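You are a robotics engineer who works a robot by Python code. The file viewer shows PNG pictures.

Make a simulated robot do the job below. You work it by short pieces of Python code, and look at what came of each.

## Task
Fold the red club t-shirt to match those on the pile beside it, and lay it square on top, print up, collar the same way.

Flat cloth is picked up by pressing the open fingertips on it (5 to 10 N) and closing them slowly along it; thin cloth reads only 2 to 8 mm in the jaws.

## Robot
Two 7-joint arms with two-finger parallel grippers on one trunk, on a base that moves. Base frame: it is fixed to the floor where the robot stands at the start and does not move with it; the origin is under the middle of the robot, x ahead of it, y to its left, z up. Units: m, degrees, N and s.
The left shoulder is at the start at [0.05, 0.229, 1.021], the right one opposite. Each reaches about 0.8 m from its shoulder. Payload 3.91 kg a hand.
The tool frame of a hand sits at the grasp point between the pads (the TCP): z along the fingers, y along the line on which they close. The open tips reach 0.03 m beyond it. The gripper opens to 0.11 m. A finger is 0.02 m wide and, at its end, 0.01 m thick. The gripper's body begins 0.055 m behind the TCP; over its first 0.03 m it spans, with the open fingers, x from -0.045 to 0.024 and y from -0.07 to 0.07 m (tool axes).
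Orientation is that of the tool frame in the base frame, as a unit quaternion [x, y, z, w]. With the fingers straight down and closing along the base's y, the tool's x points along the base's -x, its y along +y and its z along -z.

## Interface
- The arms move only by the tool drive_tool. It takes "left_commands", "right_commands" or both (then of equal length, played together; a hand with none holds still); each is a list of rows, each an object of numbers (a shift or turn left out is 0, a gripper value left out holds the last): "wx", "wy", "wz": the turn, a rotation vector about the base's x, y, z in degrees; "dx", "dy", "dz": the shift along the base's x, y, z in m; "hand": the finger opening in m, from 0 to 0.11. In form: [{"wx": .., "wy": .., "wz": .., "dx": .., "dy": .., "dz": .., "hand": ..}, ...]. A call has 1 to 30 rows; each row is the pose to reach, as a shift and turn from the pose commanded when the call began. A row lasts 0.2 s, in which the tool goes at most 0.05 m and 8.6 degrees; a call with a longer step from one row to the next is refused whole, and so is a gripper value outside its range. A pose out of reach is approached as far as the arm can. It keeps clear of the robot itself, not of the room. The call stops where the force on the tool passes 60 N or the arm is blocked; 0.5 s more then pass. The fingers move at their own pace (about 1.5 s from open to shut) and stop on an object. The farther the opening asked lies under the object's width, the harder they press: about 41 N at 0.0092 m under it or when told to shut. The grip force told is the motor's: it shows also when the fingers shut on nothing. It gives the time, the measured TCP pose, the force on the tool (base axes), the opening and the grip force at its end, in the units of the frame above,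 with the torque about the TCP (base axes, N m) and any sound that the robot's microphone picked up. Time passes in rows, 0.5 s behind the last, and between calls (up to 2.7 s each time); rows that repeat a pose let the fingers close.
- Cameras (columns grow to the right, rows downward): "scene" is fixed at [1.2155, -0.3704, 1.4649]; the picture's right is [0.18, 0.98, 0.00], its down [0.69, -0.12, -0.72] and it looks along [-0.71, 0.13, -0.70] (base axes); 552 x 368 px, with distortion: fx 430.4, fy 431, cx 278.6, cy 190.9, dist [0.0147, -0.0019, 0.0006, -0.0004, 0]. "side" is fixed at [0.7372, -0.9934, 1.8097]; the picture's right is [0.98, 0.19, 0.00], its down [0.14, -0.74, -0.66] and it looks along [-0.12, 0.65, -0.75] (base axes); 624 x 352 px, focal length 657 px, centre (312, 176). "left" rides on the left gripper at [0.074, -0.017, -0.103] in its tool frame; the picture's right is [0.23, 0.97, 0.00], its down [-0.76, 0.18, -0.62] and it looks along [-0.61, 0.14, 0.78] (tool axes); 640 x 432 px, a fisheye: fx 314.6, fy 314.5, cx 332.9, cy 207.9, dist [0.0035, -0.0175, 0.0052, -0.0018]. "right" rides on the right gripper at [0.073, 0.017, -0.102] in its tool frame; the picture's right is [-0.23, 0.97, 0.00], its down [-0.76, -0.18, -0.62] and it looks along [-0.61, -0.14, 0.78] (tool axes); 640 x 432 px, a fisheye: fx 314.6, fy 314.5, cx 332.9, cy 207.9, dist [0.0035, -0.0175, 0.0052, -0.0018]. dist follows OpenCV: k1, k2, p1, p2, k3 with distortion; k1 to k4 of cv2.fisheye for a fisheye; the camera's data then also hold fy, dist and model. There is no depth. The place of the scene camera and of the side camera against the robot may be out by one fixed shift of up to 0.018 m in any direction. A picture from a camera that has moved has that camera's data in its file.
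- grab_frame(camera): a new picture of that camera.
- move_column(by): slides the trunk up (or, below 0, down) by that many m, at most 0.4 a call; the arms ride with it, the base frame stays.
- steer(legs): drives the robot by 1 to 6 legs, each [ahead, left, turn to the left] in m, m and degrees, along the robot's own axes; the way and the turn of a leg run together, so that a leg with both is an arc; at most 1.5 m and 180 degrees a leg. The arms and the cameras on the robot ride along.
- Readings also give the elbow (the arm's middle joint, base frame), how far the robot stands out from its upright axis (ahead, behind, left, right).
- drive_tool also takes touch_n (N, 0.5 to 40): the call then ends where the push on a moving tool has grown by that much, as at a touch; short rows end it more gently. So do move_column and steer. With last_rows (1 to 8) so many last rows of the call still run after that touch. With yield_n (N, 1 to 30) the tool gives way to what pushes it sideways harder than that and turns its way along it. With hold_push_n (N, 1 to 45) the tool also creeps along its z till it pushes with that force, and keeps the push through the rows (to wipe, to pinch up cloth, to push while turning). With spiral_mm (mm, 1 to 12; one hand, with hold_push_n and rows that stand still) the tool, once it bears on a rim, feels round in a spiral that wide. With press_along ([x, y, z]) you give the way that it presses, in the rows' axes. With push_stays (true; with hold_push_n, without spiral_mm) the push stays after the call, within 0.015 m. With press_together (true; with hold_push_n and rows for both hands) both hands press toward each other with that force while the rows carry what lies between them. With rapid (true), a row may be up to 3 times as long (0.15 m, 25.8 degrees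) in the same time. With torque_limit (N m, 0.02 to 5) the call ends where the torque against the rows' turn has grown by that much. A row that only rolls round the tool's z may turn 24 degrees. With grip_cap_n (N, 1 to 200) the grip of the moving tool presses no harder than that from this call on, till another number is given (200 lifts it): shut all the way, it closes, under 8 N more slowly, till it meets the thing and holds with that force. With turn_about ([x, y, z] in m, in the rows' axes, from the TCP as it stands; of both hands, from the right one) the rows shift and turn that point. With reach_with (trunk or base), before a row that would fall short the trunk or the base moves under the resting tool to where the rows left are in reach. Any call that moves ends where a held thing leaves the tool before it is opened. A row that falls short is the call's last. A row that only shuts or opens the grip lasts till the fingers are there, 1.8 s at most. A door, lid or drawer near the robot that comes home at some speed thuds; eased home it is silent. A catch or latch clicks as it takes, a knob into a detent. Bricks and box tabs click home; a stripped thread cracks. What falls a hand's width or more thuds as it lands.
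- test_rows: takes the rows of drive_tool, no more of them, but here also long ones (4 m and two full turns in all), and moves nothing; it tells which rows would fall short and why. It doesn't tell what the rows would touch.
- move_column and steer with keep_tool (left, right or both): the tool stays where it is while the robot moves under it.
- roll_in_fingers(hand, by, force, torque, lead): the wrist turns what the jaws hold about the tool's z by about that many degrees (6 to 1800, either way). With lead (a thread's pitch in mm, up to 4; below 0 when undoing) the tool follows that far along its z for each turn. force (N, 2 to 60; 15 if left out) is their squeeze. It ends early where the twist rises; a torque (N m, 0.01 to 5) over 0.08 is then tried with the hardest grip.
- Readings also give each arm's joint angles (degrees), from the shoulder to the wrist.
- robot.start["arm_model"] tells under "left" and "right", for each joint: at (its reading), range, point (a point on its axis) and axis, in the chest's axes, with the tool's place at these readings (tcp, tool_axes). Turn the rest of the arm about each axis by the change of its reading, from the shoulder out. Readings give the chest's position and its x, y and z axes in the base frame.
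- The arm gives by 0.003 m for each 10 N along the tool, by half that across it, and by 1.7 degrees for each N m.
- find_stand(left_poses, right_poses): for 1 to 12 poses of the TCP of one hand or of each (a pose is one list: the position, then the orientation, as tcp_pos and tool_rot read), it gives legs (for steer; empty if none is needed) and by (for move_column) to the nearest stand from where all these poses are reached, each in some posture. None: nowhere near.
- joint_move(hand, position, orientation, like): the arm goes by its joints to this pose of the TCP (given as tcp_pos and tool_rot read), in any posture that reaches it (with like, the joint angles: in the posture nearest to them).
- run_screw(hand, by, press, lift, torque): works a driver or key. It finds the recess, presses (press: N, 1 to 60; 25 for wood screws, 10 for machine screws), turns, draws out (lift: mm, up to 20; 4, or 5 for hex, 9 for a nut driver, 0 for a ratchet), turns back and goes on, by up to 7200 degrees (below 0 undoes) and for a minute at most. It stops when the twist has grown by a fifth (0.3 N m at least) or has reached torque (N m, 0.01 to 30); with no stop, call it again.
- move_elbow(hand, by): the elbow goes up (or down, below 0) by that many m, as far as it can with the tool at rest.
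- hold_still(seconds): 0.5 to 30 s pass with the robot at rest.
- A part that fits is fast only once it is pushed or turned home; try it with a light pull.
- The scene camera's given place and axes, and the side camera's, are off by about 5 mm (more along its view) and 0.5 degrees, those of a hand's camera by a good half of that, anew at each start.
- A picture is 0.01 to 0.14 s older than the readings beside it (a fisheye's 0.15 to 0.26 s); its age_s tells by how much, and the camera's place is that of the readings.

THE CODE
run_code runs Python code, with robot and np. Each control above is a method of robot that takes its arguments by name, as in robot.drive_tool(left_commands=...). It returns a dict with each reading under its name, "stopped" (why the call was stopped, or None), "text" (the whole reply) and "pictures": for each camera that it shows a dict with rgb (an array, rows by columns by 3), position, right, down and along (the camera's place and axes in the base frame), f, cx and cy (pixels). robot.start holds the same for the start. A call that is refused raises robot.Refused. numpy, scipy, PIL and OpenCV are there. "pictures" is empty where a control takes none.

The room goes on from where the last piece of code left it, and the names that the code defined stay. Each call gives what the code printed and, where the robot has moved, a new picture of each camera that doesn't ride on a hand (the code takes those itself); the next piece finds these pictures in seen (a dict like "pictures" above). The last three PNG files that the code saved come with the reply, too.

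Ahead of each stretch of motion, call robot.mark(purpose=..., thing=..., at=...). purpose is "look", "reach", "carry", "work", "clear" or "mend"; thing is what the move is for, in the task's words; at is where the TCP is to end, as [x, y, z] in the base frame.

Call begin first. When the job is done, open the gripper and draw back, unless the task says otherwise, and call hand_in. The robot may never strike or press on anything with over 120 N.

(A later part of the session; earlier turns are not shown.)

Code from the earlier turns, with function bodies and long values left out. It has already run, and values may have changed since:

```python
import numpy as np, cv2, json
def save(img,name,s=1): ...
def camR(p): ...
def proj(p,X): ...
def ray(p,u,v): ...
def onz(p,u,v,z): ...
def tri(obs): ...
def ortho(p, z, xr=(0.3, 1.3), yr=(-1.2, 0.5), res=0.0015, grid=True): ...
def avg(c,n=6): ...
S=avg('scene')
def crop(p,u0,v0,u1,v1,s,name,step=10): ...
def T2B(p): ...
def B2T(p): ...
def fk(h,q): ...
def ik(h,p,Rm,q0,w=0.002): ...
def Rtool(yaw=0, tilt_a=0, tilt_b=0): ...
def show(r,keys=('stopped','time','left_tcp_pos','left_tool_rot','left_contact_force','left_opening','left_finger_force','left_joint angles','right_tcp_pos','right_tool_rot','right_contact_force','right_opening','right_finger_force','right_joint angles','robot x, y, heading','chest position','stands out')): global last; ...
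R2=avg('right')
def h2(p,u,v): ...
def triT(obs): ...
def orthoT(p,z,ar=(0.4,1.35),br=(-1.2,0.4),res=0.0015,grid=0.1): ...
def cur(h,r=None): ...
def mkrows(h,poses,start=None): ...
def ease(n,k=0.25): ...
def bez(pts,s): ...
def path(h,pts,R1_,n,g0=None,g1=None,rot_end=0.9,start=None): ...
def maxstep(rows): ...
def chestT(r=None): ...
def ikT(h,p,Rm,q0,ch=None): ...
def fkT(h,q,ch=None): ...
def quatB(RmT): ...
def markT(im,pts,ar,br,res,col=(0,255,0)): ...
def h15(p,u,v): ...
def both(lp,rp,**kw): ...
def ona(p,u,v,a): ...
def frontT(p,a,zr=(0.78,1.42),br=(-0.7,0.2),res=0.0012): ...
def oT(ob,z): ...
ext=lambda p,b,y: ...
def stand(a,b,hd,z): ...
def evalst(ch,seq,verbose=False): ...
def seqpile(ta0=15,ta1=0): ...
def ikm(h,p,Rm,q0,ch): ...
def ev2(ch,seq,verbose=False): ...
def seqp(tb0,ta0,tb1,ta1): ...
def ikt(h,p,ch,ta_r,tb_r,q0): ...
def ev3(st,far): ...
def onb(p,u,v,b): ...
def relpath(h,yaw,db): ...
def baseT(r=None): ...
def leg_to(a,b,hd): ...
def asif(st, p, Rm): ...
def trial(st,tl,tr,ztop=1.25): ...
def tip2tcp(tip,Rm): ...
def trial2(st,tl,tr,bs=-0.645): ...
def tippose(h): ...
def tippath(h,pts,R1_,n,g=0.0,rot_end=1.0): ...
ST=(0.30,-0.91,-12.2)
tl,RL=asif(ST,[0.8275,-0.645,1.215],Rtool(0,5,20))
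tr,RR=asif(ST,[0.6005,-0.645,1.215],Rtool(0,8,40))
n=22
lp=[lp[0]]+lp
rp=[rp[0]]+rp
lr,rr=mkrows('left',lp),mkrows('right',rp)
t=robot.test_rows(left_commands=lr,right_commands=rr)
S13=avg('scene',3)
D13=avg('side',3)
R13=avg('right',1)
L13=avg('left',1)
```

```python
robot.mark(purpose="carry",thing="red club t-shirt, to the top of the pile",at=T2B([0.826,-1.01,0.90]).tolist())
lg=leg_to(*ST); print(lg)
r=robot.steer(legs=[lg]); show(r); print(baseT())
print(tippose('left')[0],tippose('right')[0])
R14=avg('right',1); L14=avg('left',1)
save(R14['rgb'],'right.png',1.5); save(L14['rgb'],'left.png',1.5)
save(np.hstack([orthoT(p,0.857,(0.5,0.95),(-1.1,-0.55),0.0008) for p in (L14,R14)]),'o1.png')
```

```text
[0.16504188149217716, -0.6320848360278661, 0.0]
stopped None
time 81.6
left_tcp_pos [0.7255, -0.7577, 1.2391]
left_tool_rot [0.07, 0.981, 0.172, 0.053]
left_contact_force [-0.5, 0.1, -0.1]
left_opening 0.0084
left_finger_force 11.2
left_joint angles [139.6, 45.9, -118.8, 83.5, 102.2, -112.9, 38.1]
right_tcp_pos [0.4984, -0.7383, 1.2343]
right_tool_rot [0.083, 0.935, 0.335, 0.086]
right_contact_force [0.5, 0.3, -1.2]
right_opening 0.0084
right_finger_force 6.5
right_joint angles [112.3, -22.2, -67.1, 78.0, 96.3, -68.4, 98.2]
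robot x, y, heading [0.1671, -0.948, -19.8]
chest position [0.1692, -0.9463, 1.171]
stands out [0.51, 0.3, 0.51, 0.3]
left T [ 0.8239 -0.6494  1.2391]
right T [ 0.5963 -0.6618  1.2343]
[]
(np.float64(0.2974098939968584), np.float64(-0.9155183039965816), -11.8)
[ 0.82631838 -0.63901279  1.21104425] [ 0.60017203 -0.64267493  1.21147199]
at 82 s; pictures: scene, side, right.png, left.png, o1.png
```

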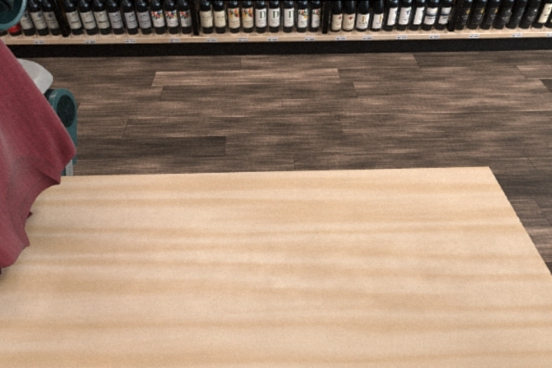

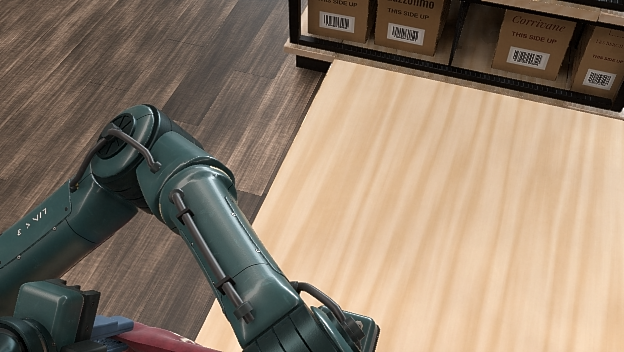

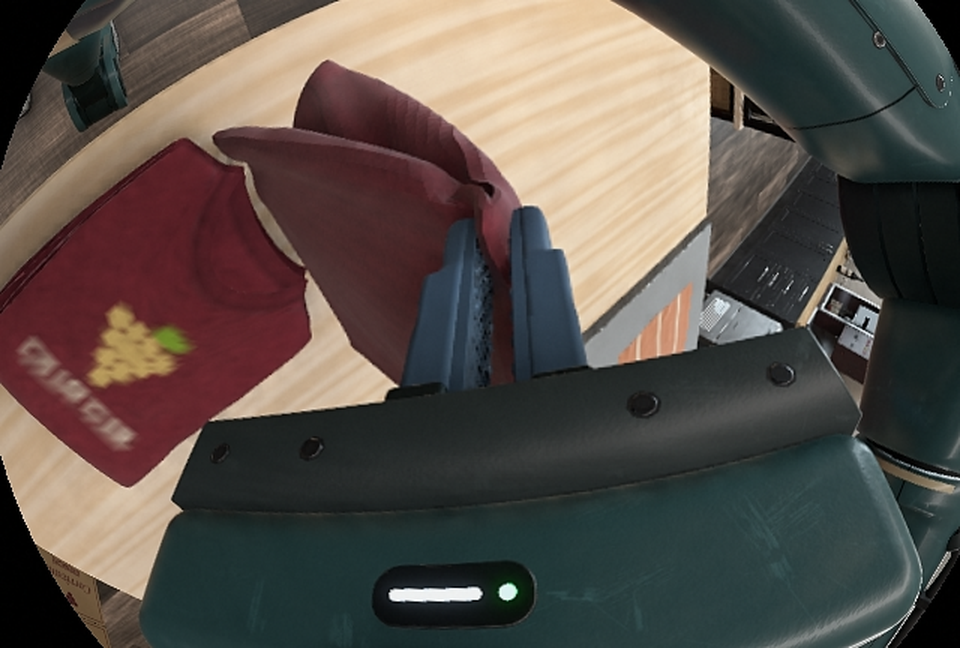

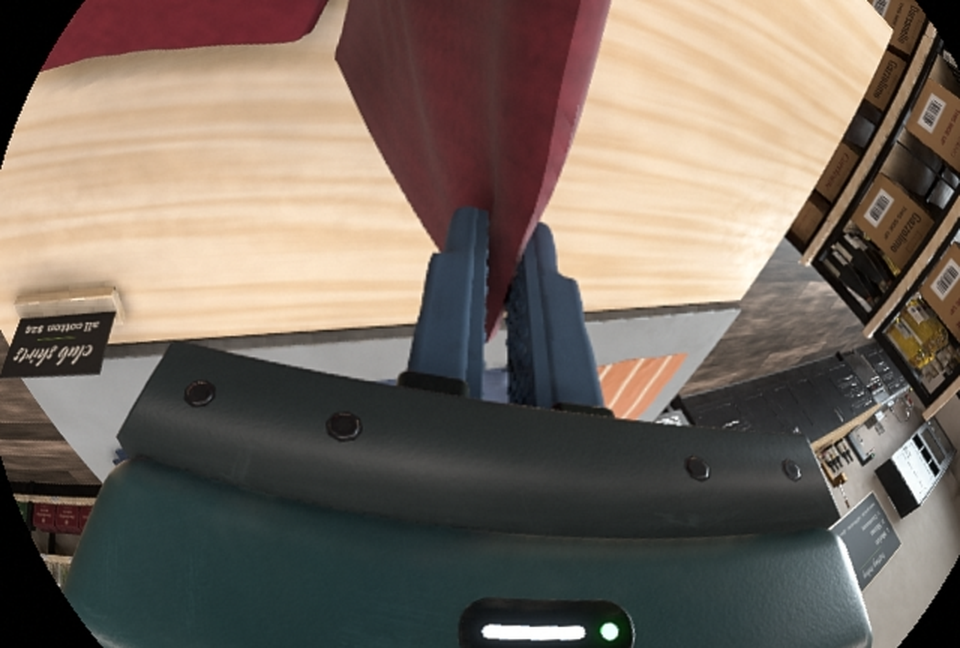

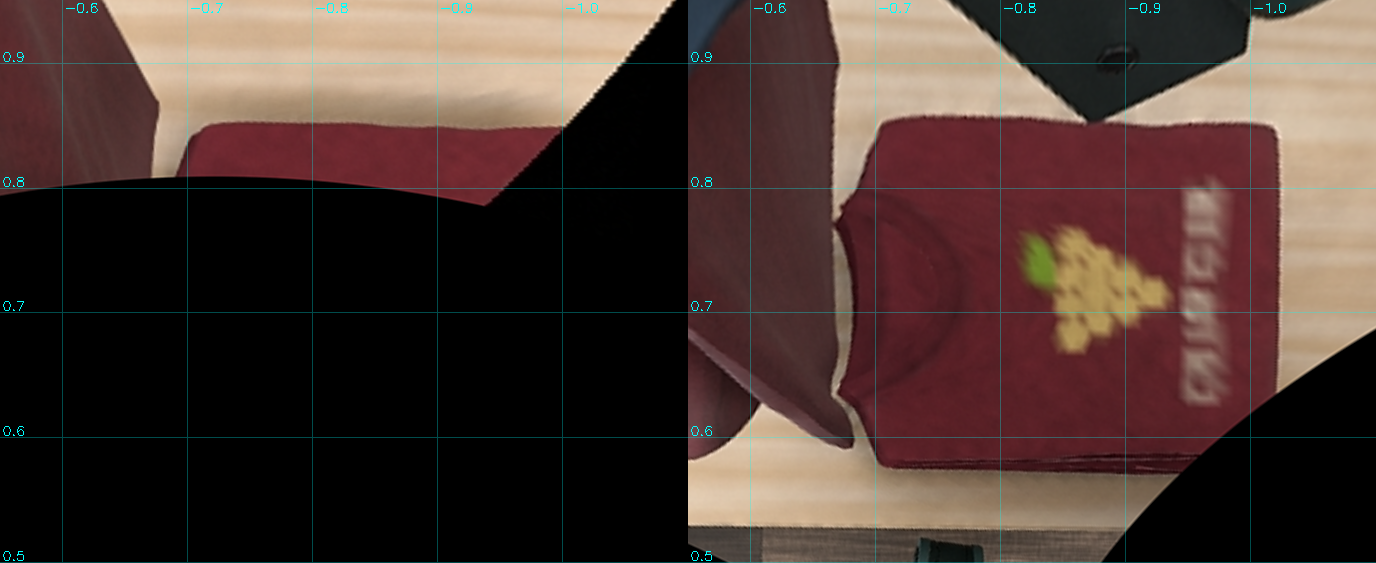

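```python
AL,AR_=0.8285,0.6020
pts=[(-0.648,1.145),(-0.77,1.14),(-0.89,1.025),(-0.965,0.93)]
n=20
lp=tippath('left',[[AL,b,z] for b,z in pts],Rtool(0,5,27),n)
rp=tippath('right',[[AR_,b,z] for b,z in pts],Rtool(0,1,37),n)
print([(np.round((p+0.03*Rm[:,2])[1:],3).tolist()) for p,Rm,g in lp])
le=lp+[(tip2tcp([AL,-1.005,0.875],Rtool(0,5,29)),Rtool(0,5,29),None)]; re=rp+[(tip2tcp([AR_,-1.005,0.875],Rtool(0,0,37)),Rtool(0,0,37),None)]
t=robot.test_rows(left_commands=mkrows('left',le),right_commands=mkrows('right',re)); print(t['text'])
if 'every row' in t['text']:
    r=both(lp,rp); show(r)
    print(tippose('left')[0],tippose('right')[0])
R15=avg('right',1); L15=avg('left',1)
save(R15['rgb'],'right.png',1.5); save(L15['rgb'],'left.png',1.5)
save(np.hstack([orthoT(p,0.87,(0.5,0.95),(-1.1,-0.55),0.0008) for p in (L15,R15)]),'o1.png')
```

```text
[[-0.64, 1.207], [-0.643, 1.198], [-0.651, 1.185], [-0.667, 1.17], [-0.689, 1.155], [-0.713, 1.14], [-0.737, 1.126], [-0.761, 1.112], [-0.785, 1.096], [-0.808, 1.08], [-0.831, 1.064], [-0.853, 1.046], [-0.874, 1.027], [-0.895, 1.008], [-0.914, 0.988], [-0.932, 0.969], [-0.946, 0.953], [-0.956, 0.941], [-0.962, 0.933], [-0.965, 0.93]]
every row is in reach
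stopped None
time 87.1
left_tcp_pos [0.6813, -1.0837, 0.956]
left_tool_rot [0.079, 0.968, 0.23, 0.058]
left_contact_force [-0.5, 0.4, 0.1]
left_opening 0.0084
left_finger_force 10.0
left_joint angles [100.2, -5.8, -120.0, 57.1, 101.8, -94.0, 67.9]
right_tcp_pos [0.4594, -1.0574, 0.9536]
right_tool_rot [0.07, 0.946, 0.315, 0.029]
right_contact_force [0.5, 0.5, -0.4]
right_opening 0.0084
right_finger_force 6.5
right_joint angles [75.4, 41.1, -88.3, 127.0, 87.0, -54.6, 71.2]
robot x, y, heading [0.1672, -0.9479, -19.8]
chest position [0.1694, -0.9458, 1.1707]
stands out [0.58, 0.3, 0.3, 0.48]
left T [ 0.8255 -0.9783  0.956 ]
right T [ 0.6021 -0.9832  0.9536]
["left joints allow a turn about the tool's z of: [240.0, -110.0]", "right joints allow a turn about the tool's z of: [100.0, -240.0]"]
[ 0.82808733 -0.96475177  0.92937743] [ 0.60255961 -0.96517321  0.92960467]
at 87 s; pictures: scene, side, right.png, left.png, o1.png
```

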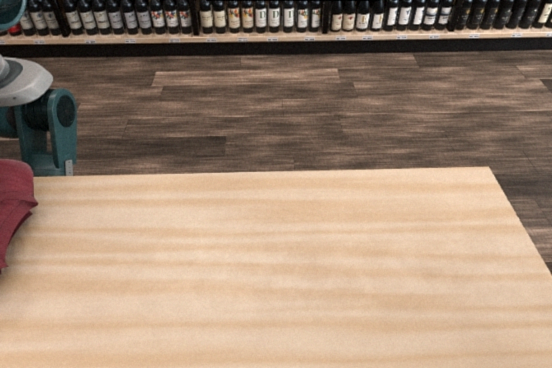

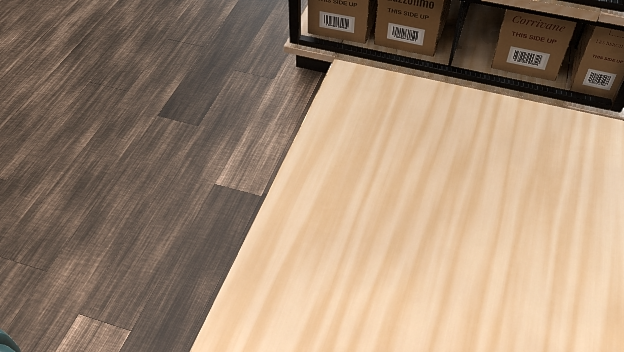

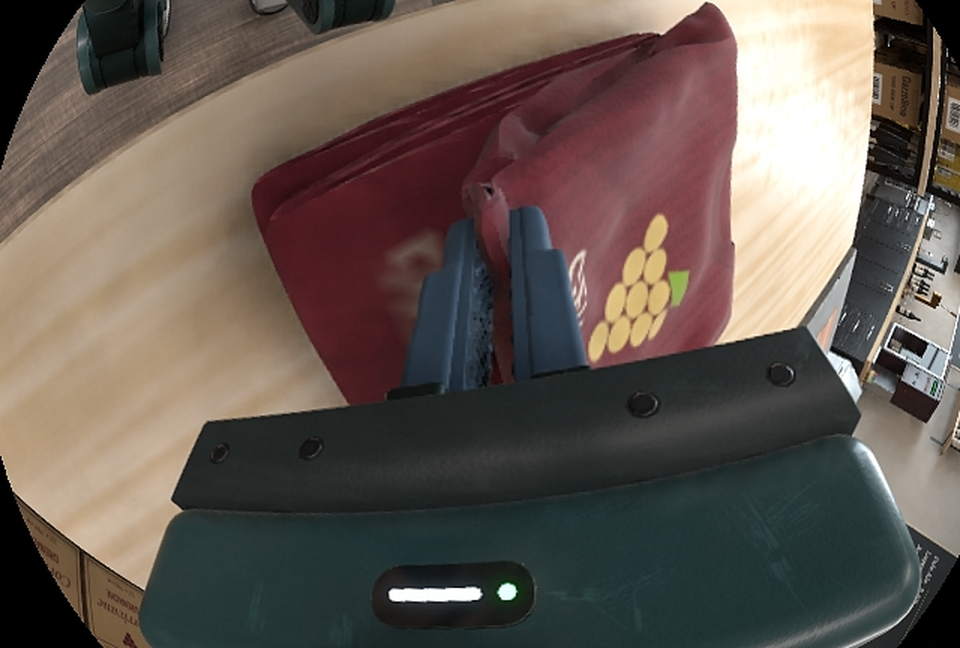

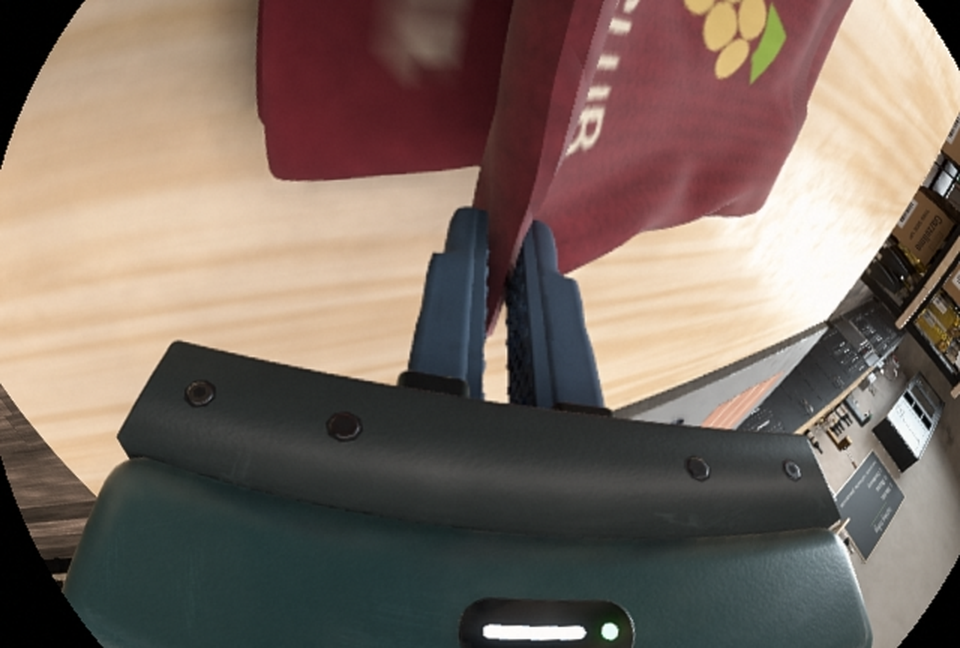

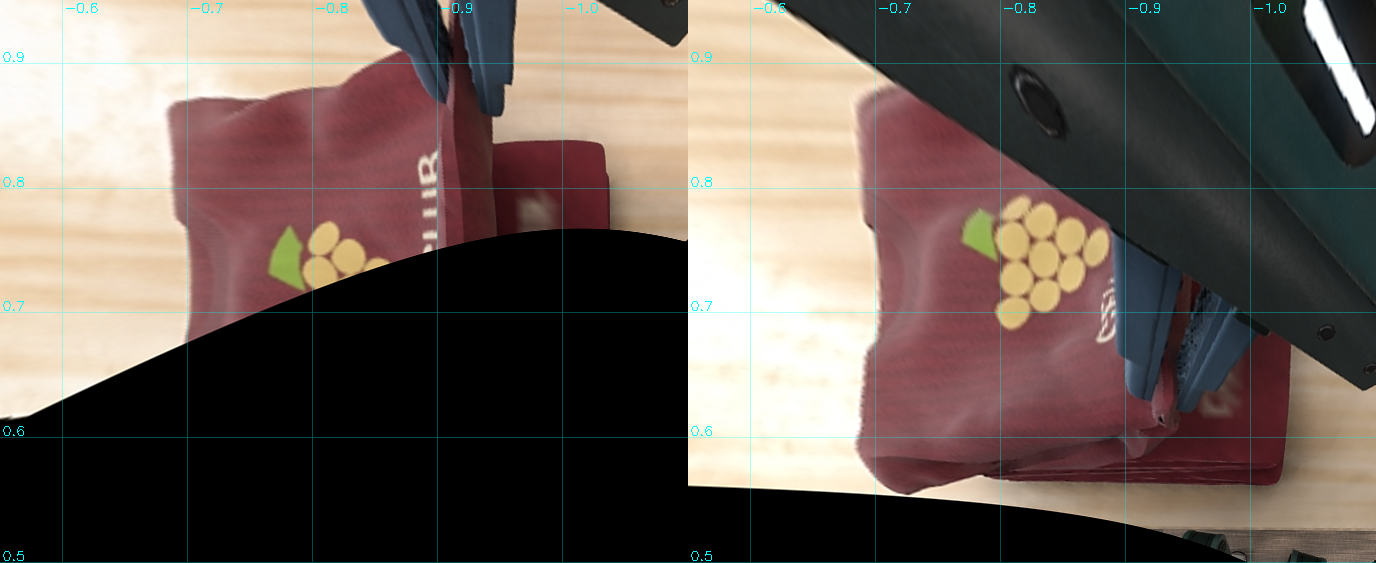

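```python
S15=avg('scene',5)
def big(p,u0,v0,u1,v1,s,gam=0.7):
    im=cv2.resize(np.ascontiguousarray(p['rgb'][v0:v1,u0:u1]),None,fx=s,fy=s,interpolation=cv2.INTER_CUBIC)
    return (255*(im/255.)**gam).astype(np.uint8)
save(np.hstack([big(S,0,145,70,295,6),big(S15,0,145,70,295,6)]),'c1.png')
save(big(R15,280,0,520,250,4),'c2.png')
```

```text
at 87 s; pictures: c1.png, c2.png
```

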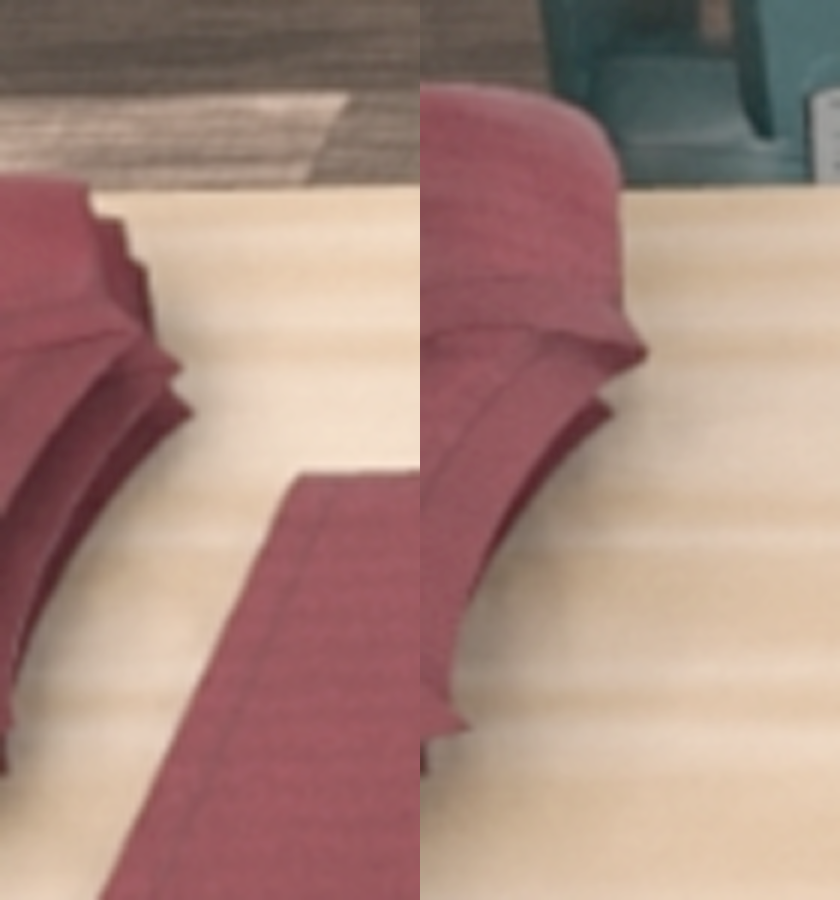

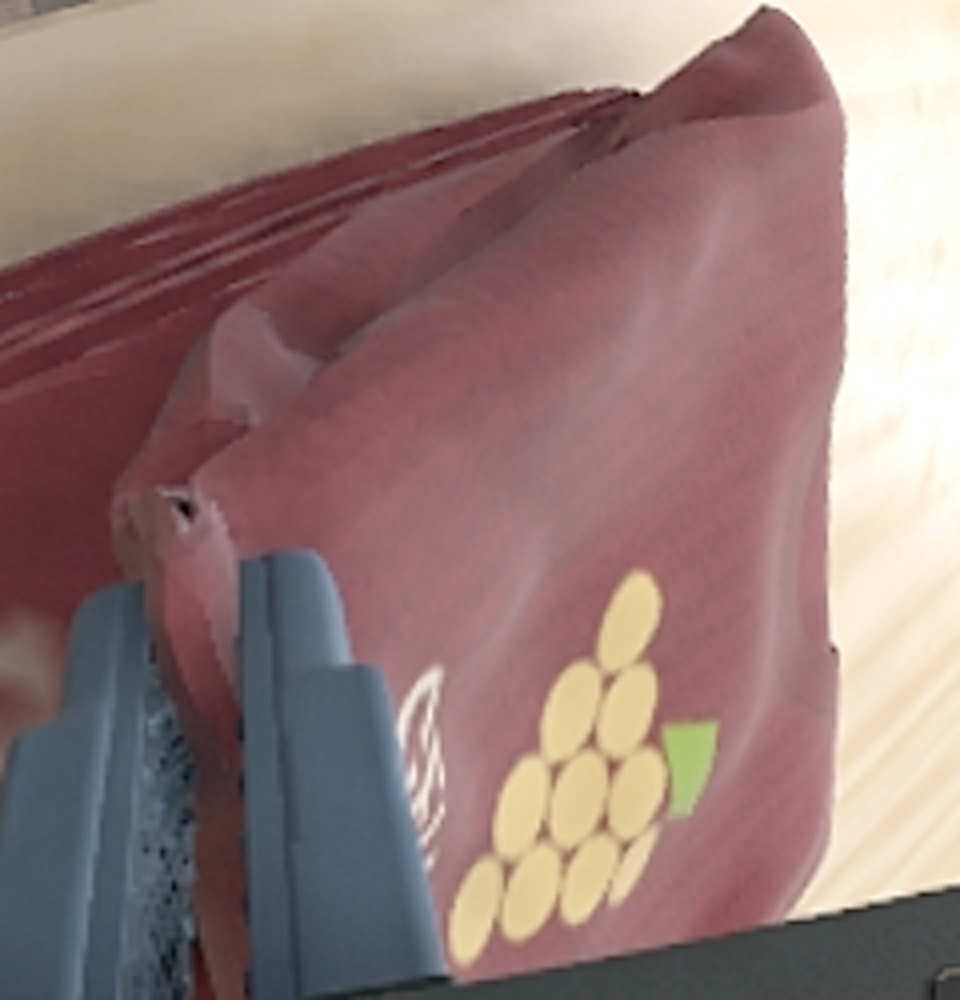

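```python
pts=[(-0.99,0.905),(-0.998,0.879)]
n=7
lp=tippath('left',[[AL,b,z] for b,z in pts],Rtool(0,4,30),n)
rp=tippath('right',[[AR_+0.001,b,z] for b,z in pts],Rtool(0,0,37),n)
t=robot.test_rows(left_commands=mkrows('left',lp),right_commands=mkrows('right',rp)); print(t['text'])
if 'every row' in t['text']:
    r=both(lp,rp); show(r)
    print(tippose('left')[0],tippose('right')[0])
R16=avg('right',1); L16=avg('left',1); S16=avg('scene',5)
save(np.hstack([big(S,0,145,70,295,6),big(S16,0,145,70,295,6)]),'c1.png')
save(np.vstack([big(R16,0,0,640,300,1.8),big(L16,0,0,640,300,1.8)]),'c2.png')
save(np.hstack([orthoT(p,0.875,(0.5,0.95),(-1.1,-0.55),0.0008) for p in (L16,R16)]),'o1.png')
```

```text
every row is in reach
stopped None
time 89.0
left_tcp_pos [0.6776, -1.1177, 0.9052]
left_tool_rot [0.076, 0.963, 0.253, 0.055]
left_contact_force [-0.2, 0.6, 0.5]
left_opening 0.0084
left_finger_force 10.0
left_joint angles [89.5, -17.4, -122.3, 36.2, 98.7, -95.6, 62.0]
right_tcp_pos [0.4552, -1.0897, 0.9033]
right_tool_rot [0.067, 0.946, 0.316, 0.022]
right_contact_force [0.3, 1.1, -0.1]
right_opening 0.0084
right_finger_force 6.8
right_joint angles [69.2, 46.4, -91.0, 123.9, 86.7, -51.4, 60.1]
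robot x, y, heading [0.1672, -0.9479, -19.8]
chest position [0.1694, -0.9458, 1.1707]
stands out [0.59, 0.3, 0.3, 0.5]
left T [ 0.8266 -1.0125  0.9052]
right T [ 0.6024 -1.0157  0.9033]
["left joints allow a turn about the tool's z of: [230.0, -110.0]", "right joints allow a turn about the tool's z of: [110.0, -230.0]"]
[ 0.82884886 -0.99769103  0.87922132] [ 0.60243756 -0.99771431  0.87932194]
at 89 s; pictures: scene, side, c1.png, c2.png, o1.png
```

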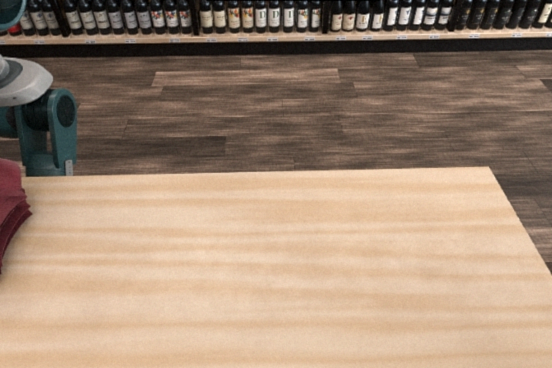

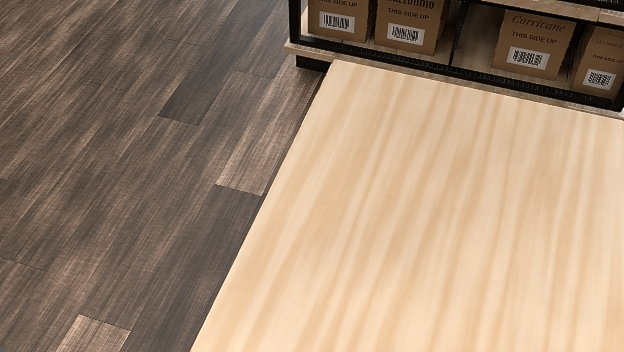

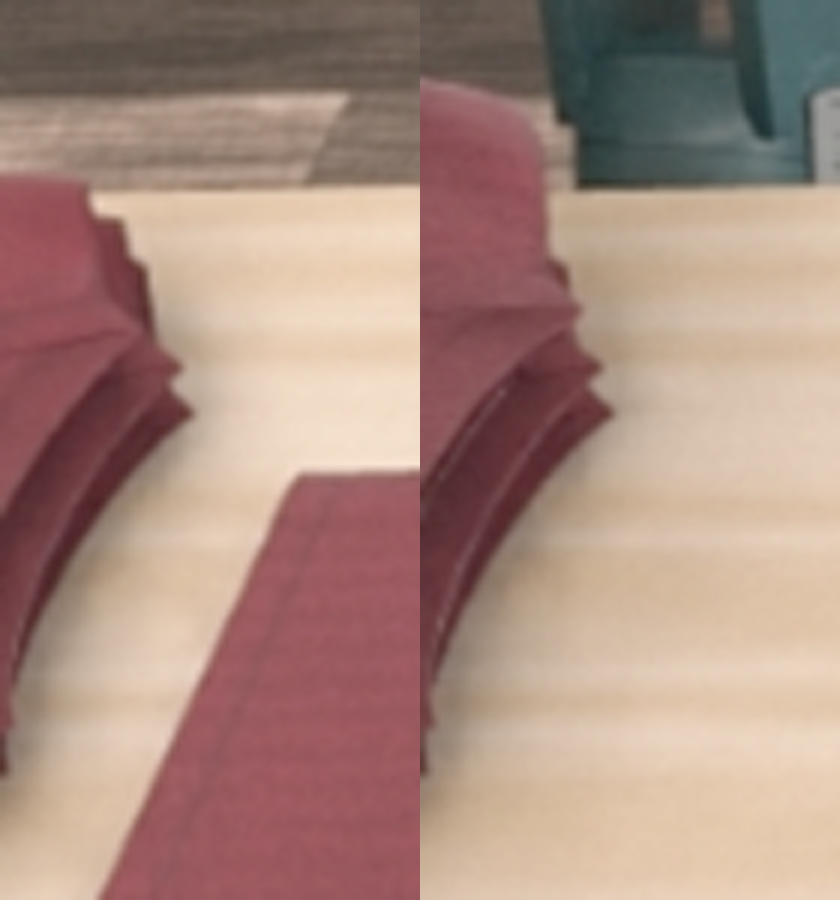

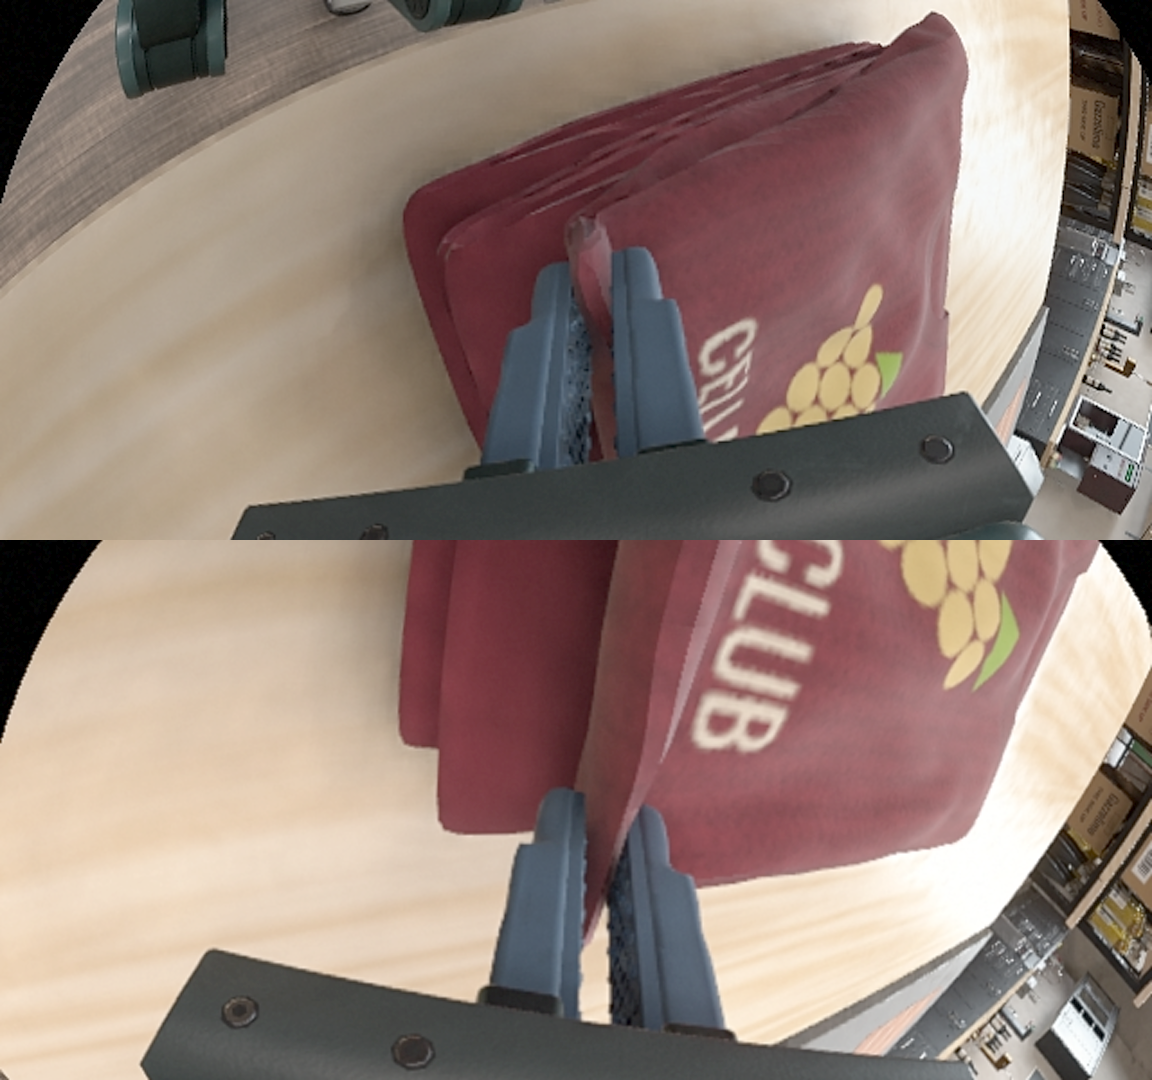

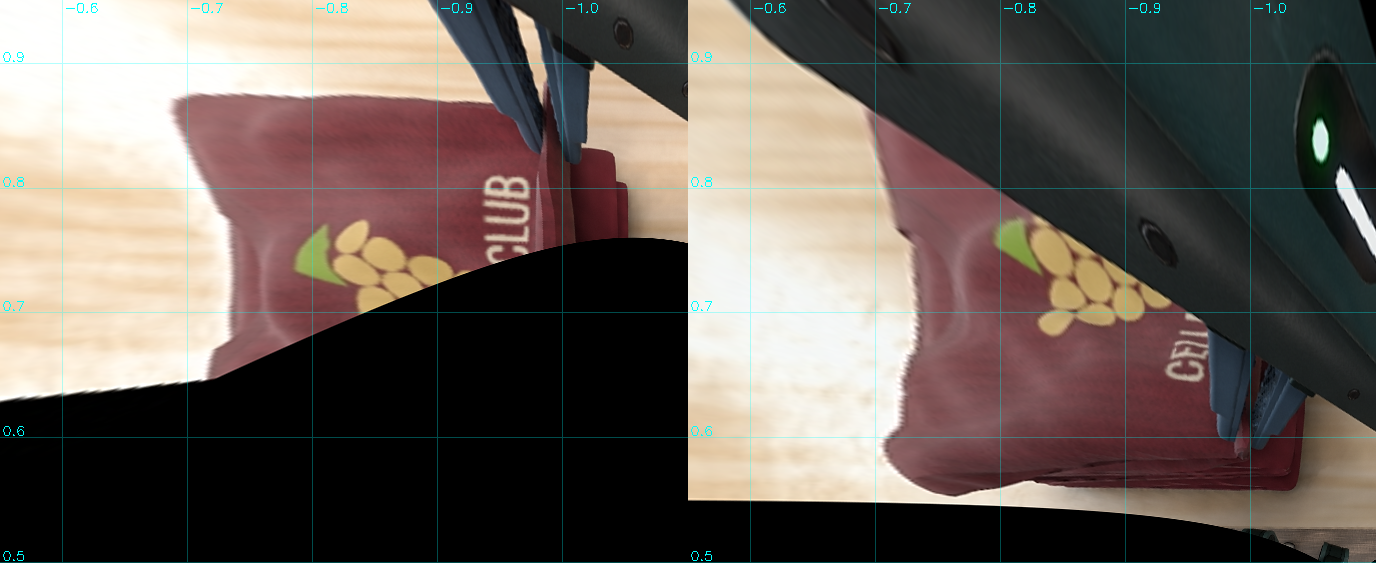

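```python
def relpath2(h,ta,tb,tb_end):
    tp,Rm=tippose(h); bk=-Rm[:,2]; nrm=np.array([0,np.cos(np.radians(tb)),np.sin(np.radians(tb))]); out=[]
    for g,sn,sb,k in [(0.016,0.001,0,0),(0.024,0.003,0,0),(0.03,0.005,0.002,0),(0.03,0.004,0.008,0),(0.03,0.002,0.018,0.1),(0.03,0.0,0.030,0.3),(0.032,-0.001,0.044,0.6),(0.038,0.003,0.058,0.85),(0.044,0.012,0.070,1)]:
        R2_=Rtool(0,ta,tb+(tb_end-tb)*k)
        out.append((tip2tcp(tp+nrm*sn+bk*sb,R2_),R2_,g))
    return out
lp=relpath2('left',4,30,18); rp=relpath2('right',0,37,32)
t=robot.test_rows(left_commands=mkrows('left',lp),right_commands=mkrows('right',rp)); print(t['text'])
if 'every row' in t['text']:
    robot.mark(purpose="clear",thing="red club t-shirt, on the pile",at=T2B(lp[-1][0]).tolist())
    r=both(lp,rp); show(r)
R17=avg('right',1); L17=avg('left',1); S17=avg('scene',5)
save(np.vstack([big(R17,0,0,640,300,1.8),big(L17,0,0,640,300,1.8)]),'c2.png')
save(np.hstack([orthoT(p,0.875,(0.5,0.95),(-1.1,-0.55),0.0008) for p in (L17,R17)]),'o1.png')
```

```text
every row is in reach
stopped None
time 91.4
left_tcp_pos [0.6703, -1.1362, 0.9745]
left_tool_rot [0.074, 0.984, 0.156, 0.043]
left_contact_force [-0.2, 0.2, 0.1]
left_opening 0.0437
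left_finger_force 0.0
left_joint angles [98.7, -9.6, -112.5, 49.2, 101.9, -93.4, 66.6]
right_tcp_pos [0.4508, -1.1194, 0.9679]
right_tool_rot [0.066, 0.958, 0.276, 0.023]
right_contact_force [0.1, 0.5, -0.4]
right_opening 0.0437
right_finger_force 0.1
right_joint angles [79.2, 50.8, -87.0, 128.3, 95.5, -60.7, 61.8]
robot x, y, heading [0.1672, -0.9479, -19.8]
chest position [0.1695, -0.946, 1.1707]
stands out [0.58, 0.3, 0.3, 0.52]
left T [ 0.8219 -1.0319  0.9745]
right T [ 0.6022 -1.0458  0.9679]
["left joints allow a turn about the tool's z of: [240.0, -110.0]", "right joints allow a turn about the tool's z of: [110.0, -230.0]"]
at 91 s; pictures: scene, side, c2.png, o1.png
```

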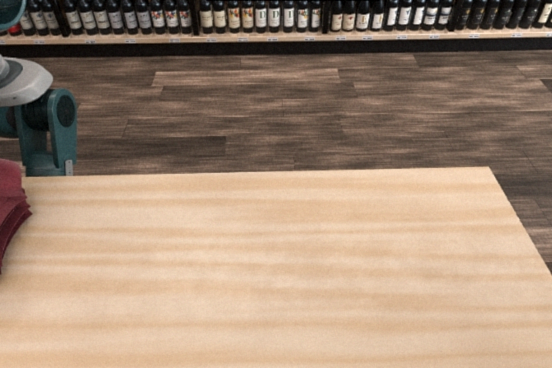

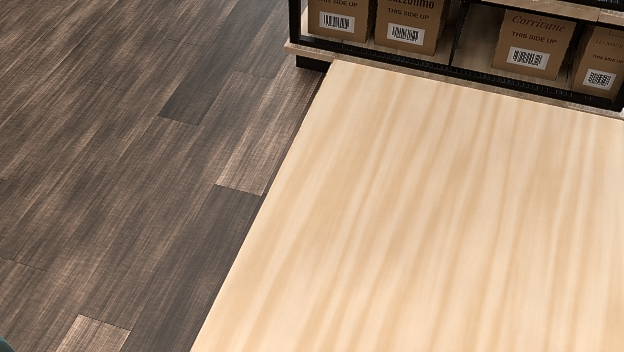

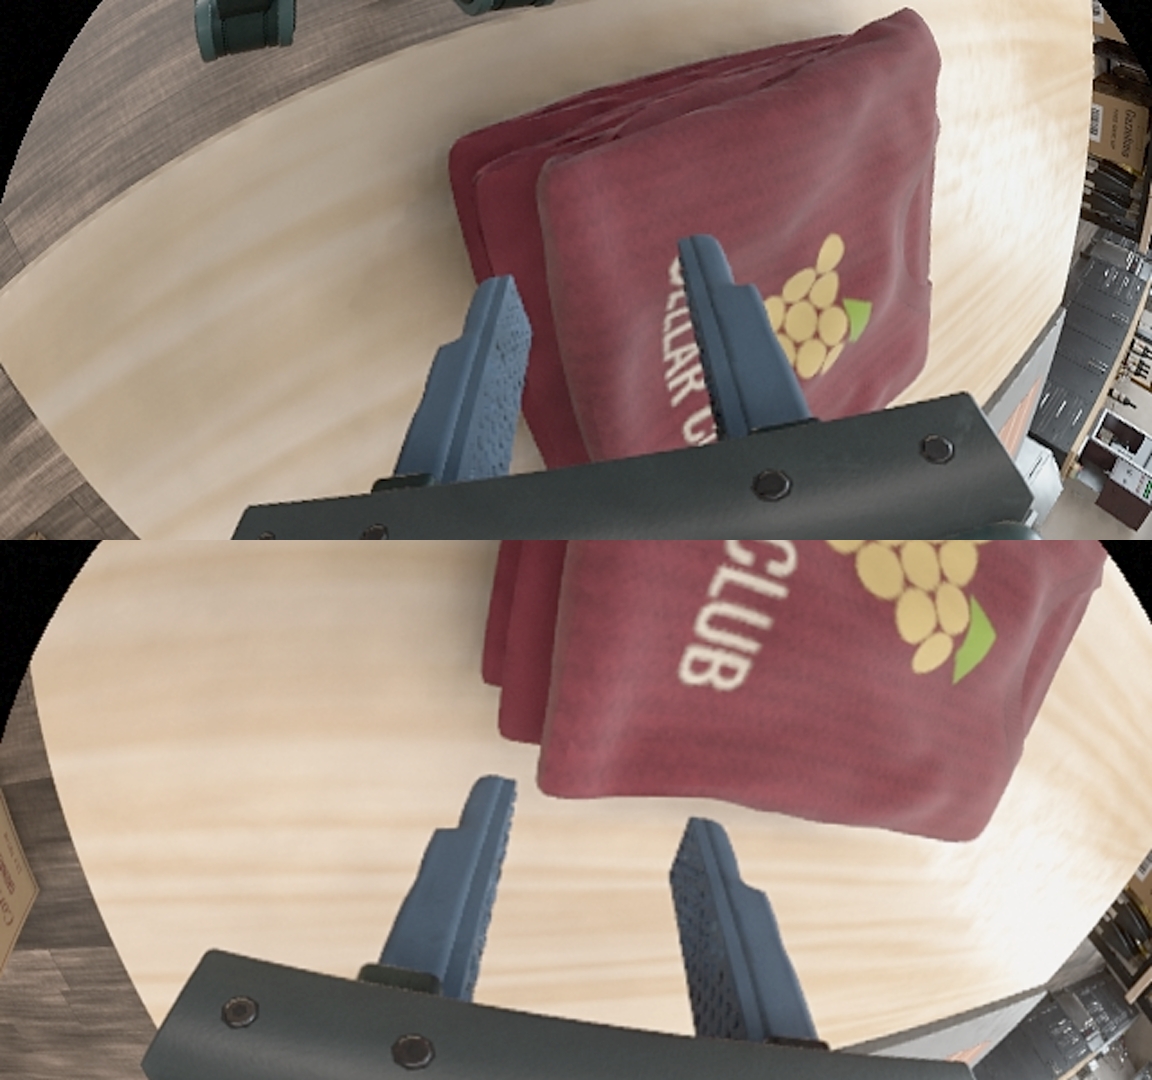

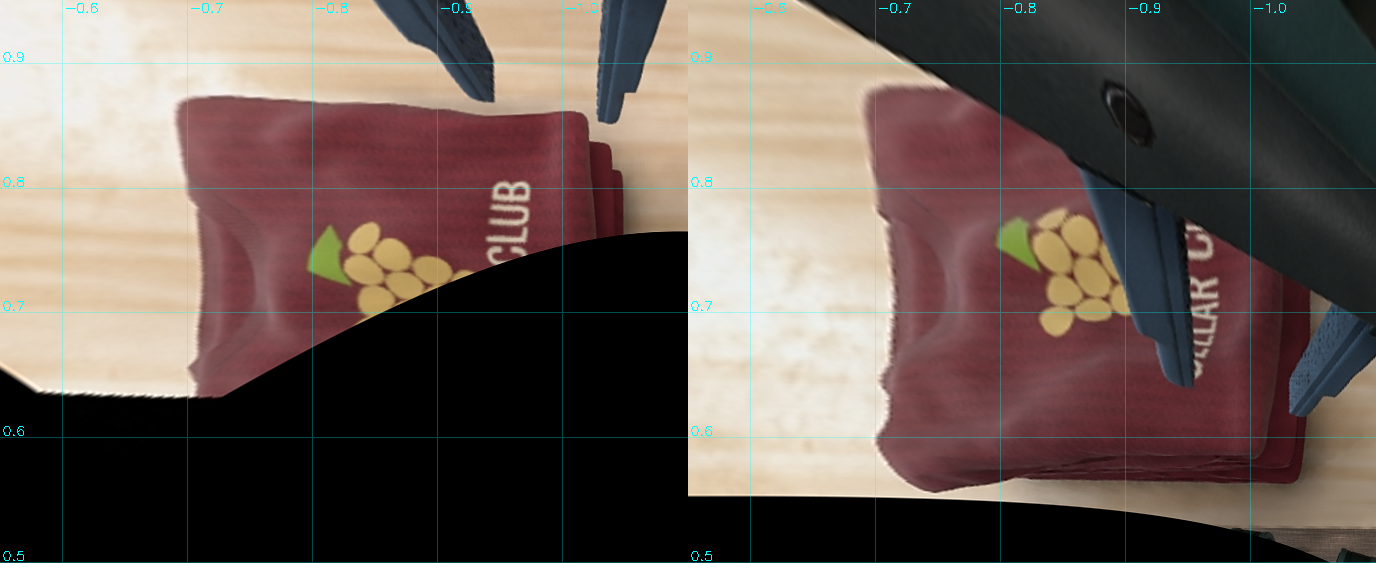

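```python
n=12
lp=path('left',[[0.80,-1.0,1.08],[0.61,-0.76,1.15]],Rtool(0),n,0.044,0.11)
rp=path('right',[[0.60,-1.06,1.06],[0.58,-1.08,1.15]],Rtool(0),n,0.044,0.11)
lr,rr=mkrows('left',lp),mkrows('right',rp); print(maxstep(lr),maxstep(rr))
t=robot.test_rows(left_commands=lr,right_commands=rr); print(t['text'])
if 'every row' in t['text']:
    robot.mark(purpose="clear",thing="red club t-shirt, on the pile",at=T2B(lp[-1][0]).tolist())
    r=both(lp,rp); show(r)
R18=avg('right',3); L18=avg('left',3); S18=avg('scene',5)
save(big(R18,0,0,640,300,2),'c1.png'); save(big(L18,0,0,640,300,2),'c2.png')
save(np.vstack([np.hstack([orthoT(p,0.875,(0.5,0.95),(-1.1,-0.6),0.0008) for p in (L18,R18)]),np.hstack([orthoT(p,0.857,(0.5,0.95),(-1.1,-0.6),0.0008) for p in (R2,R14)])]),'o1.png')
```

```text
(np.float64(0.0429), np.float64(2.23)) (np.float64(0.0201), np.float64(3.85))
every row is in reach
stopped None
time 94.2
left_tcp_pos [0.4982, -0.8369, 1.1495]
left_tool_rot [0.072, 0.997, -0.002, 0.0]
left_contact_force [-0.1, 0.1, 0.5]
left_opening 0.11
left_finger_force 0.0
left_joint angles [128.9, 61.5, -92.0, 133.1, 125.8, -100.1, 86.0]
right_tcp_pos [0.4237, -1.151, 1.15]
right_tool_rot [0.072, 0.997, 0.002, -0.003]
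right_contact_force [0.1, 0.1, -0.2]
right_opening 0.1098
right_finger_force 0.0
right_joint angles [112.3, 37.1, -78.4, 121.7, 119.1, -100.9, 77.9]
robot x, y, heading [0.1672, -0.9479, -19.8]
chest position [0.1694, -0.9458, 1.1715]
stands out [0.36, 0.3, 0.55, 0.46]
left T [ 0.6098 -0.7594  1.1495]
right T [ 0.5798 -1.0808  1.15  ]
["left joints allow a turn about the tool's z of: [260.0, -90.0]", "right joints allow a turn about the tool's z of: [130.0, -250.0]"]
at 94 s; pictures: scene, side, c1.png, c2.png, o1.png
```

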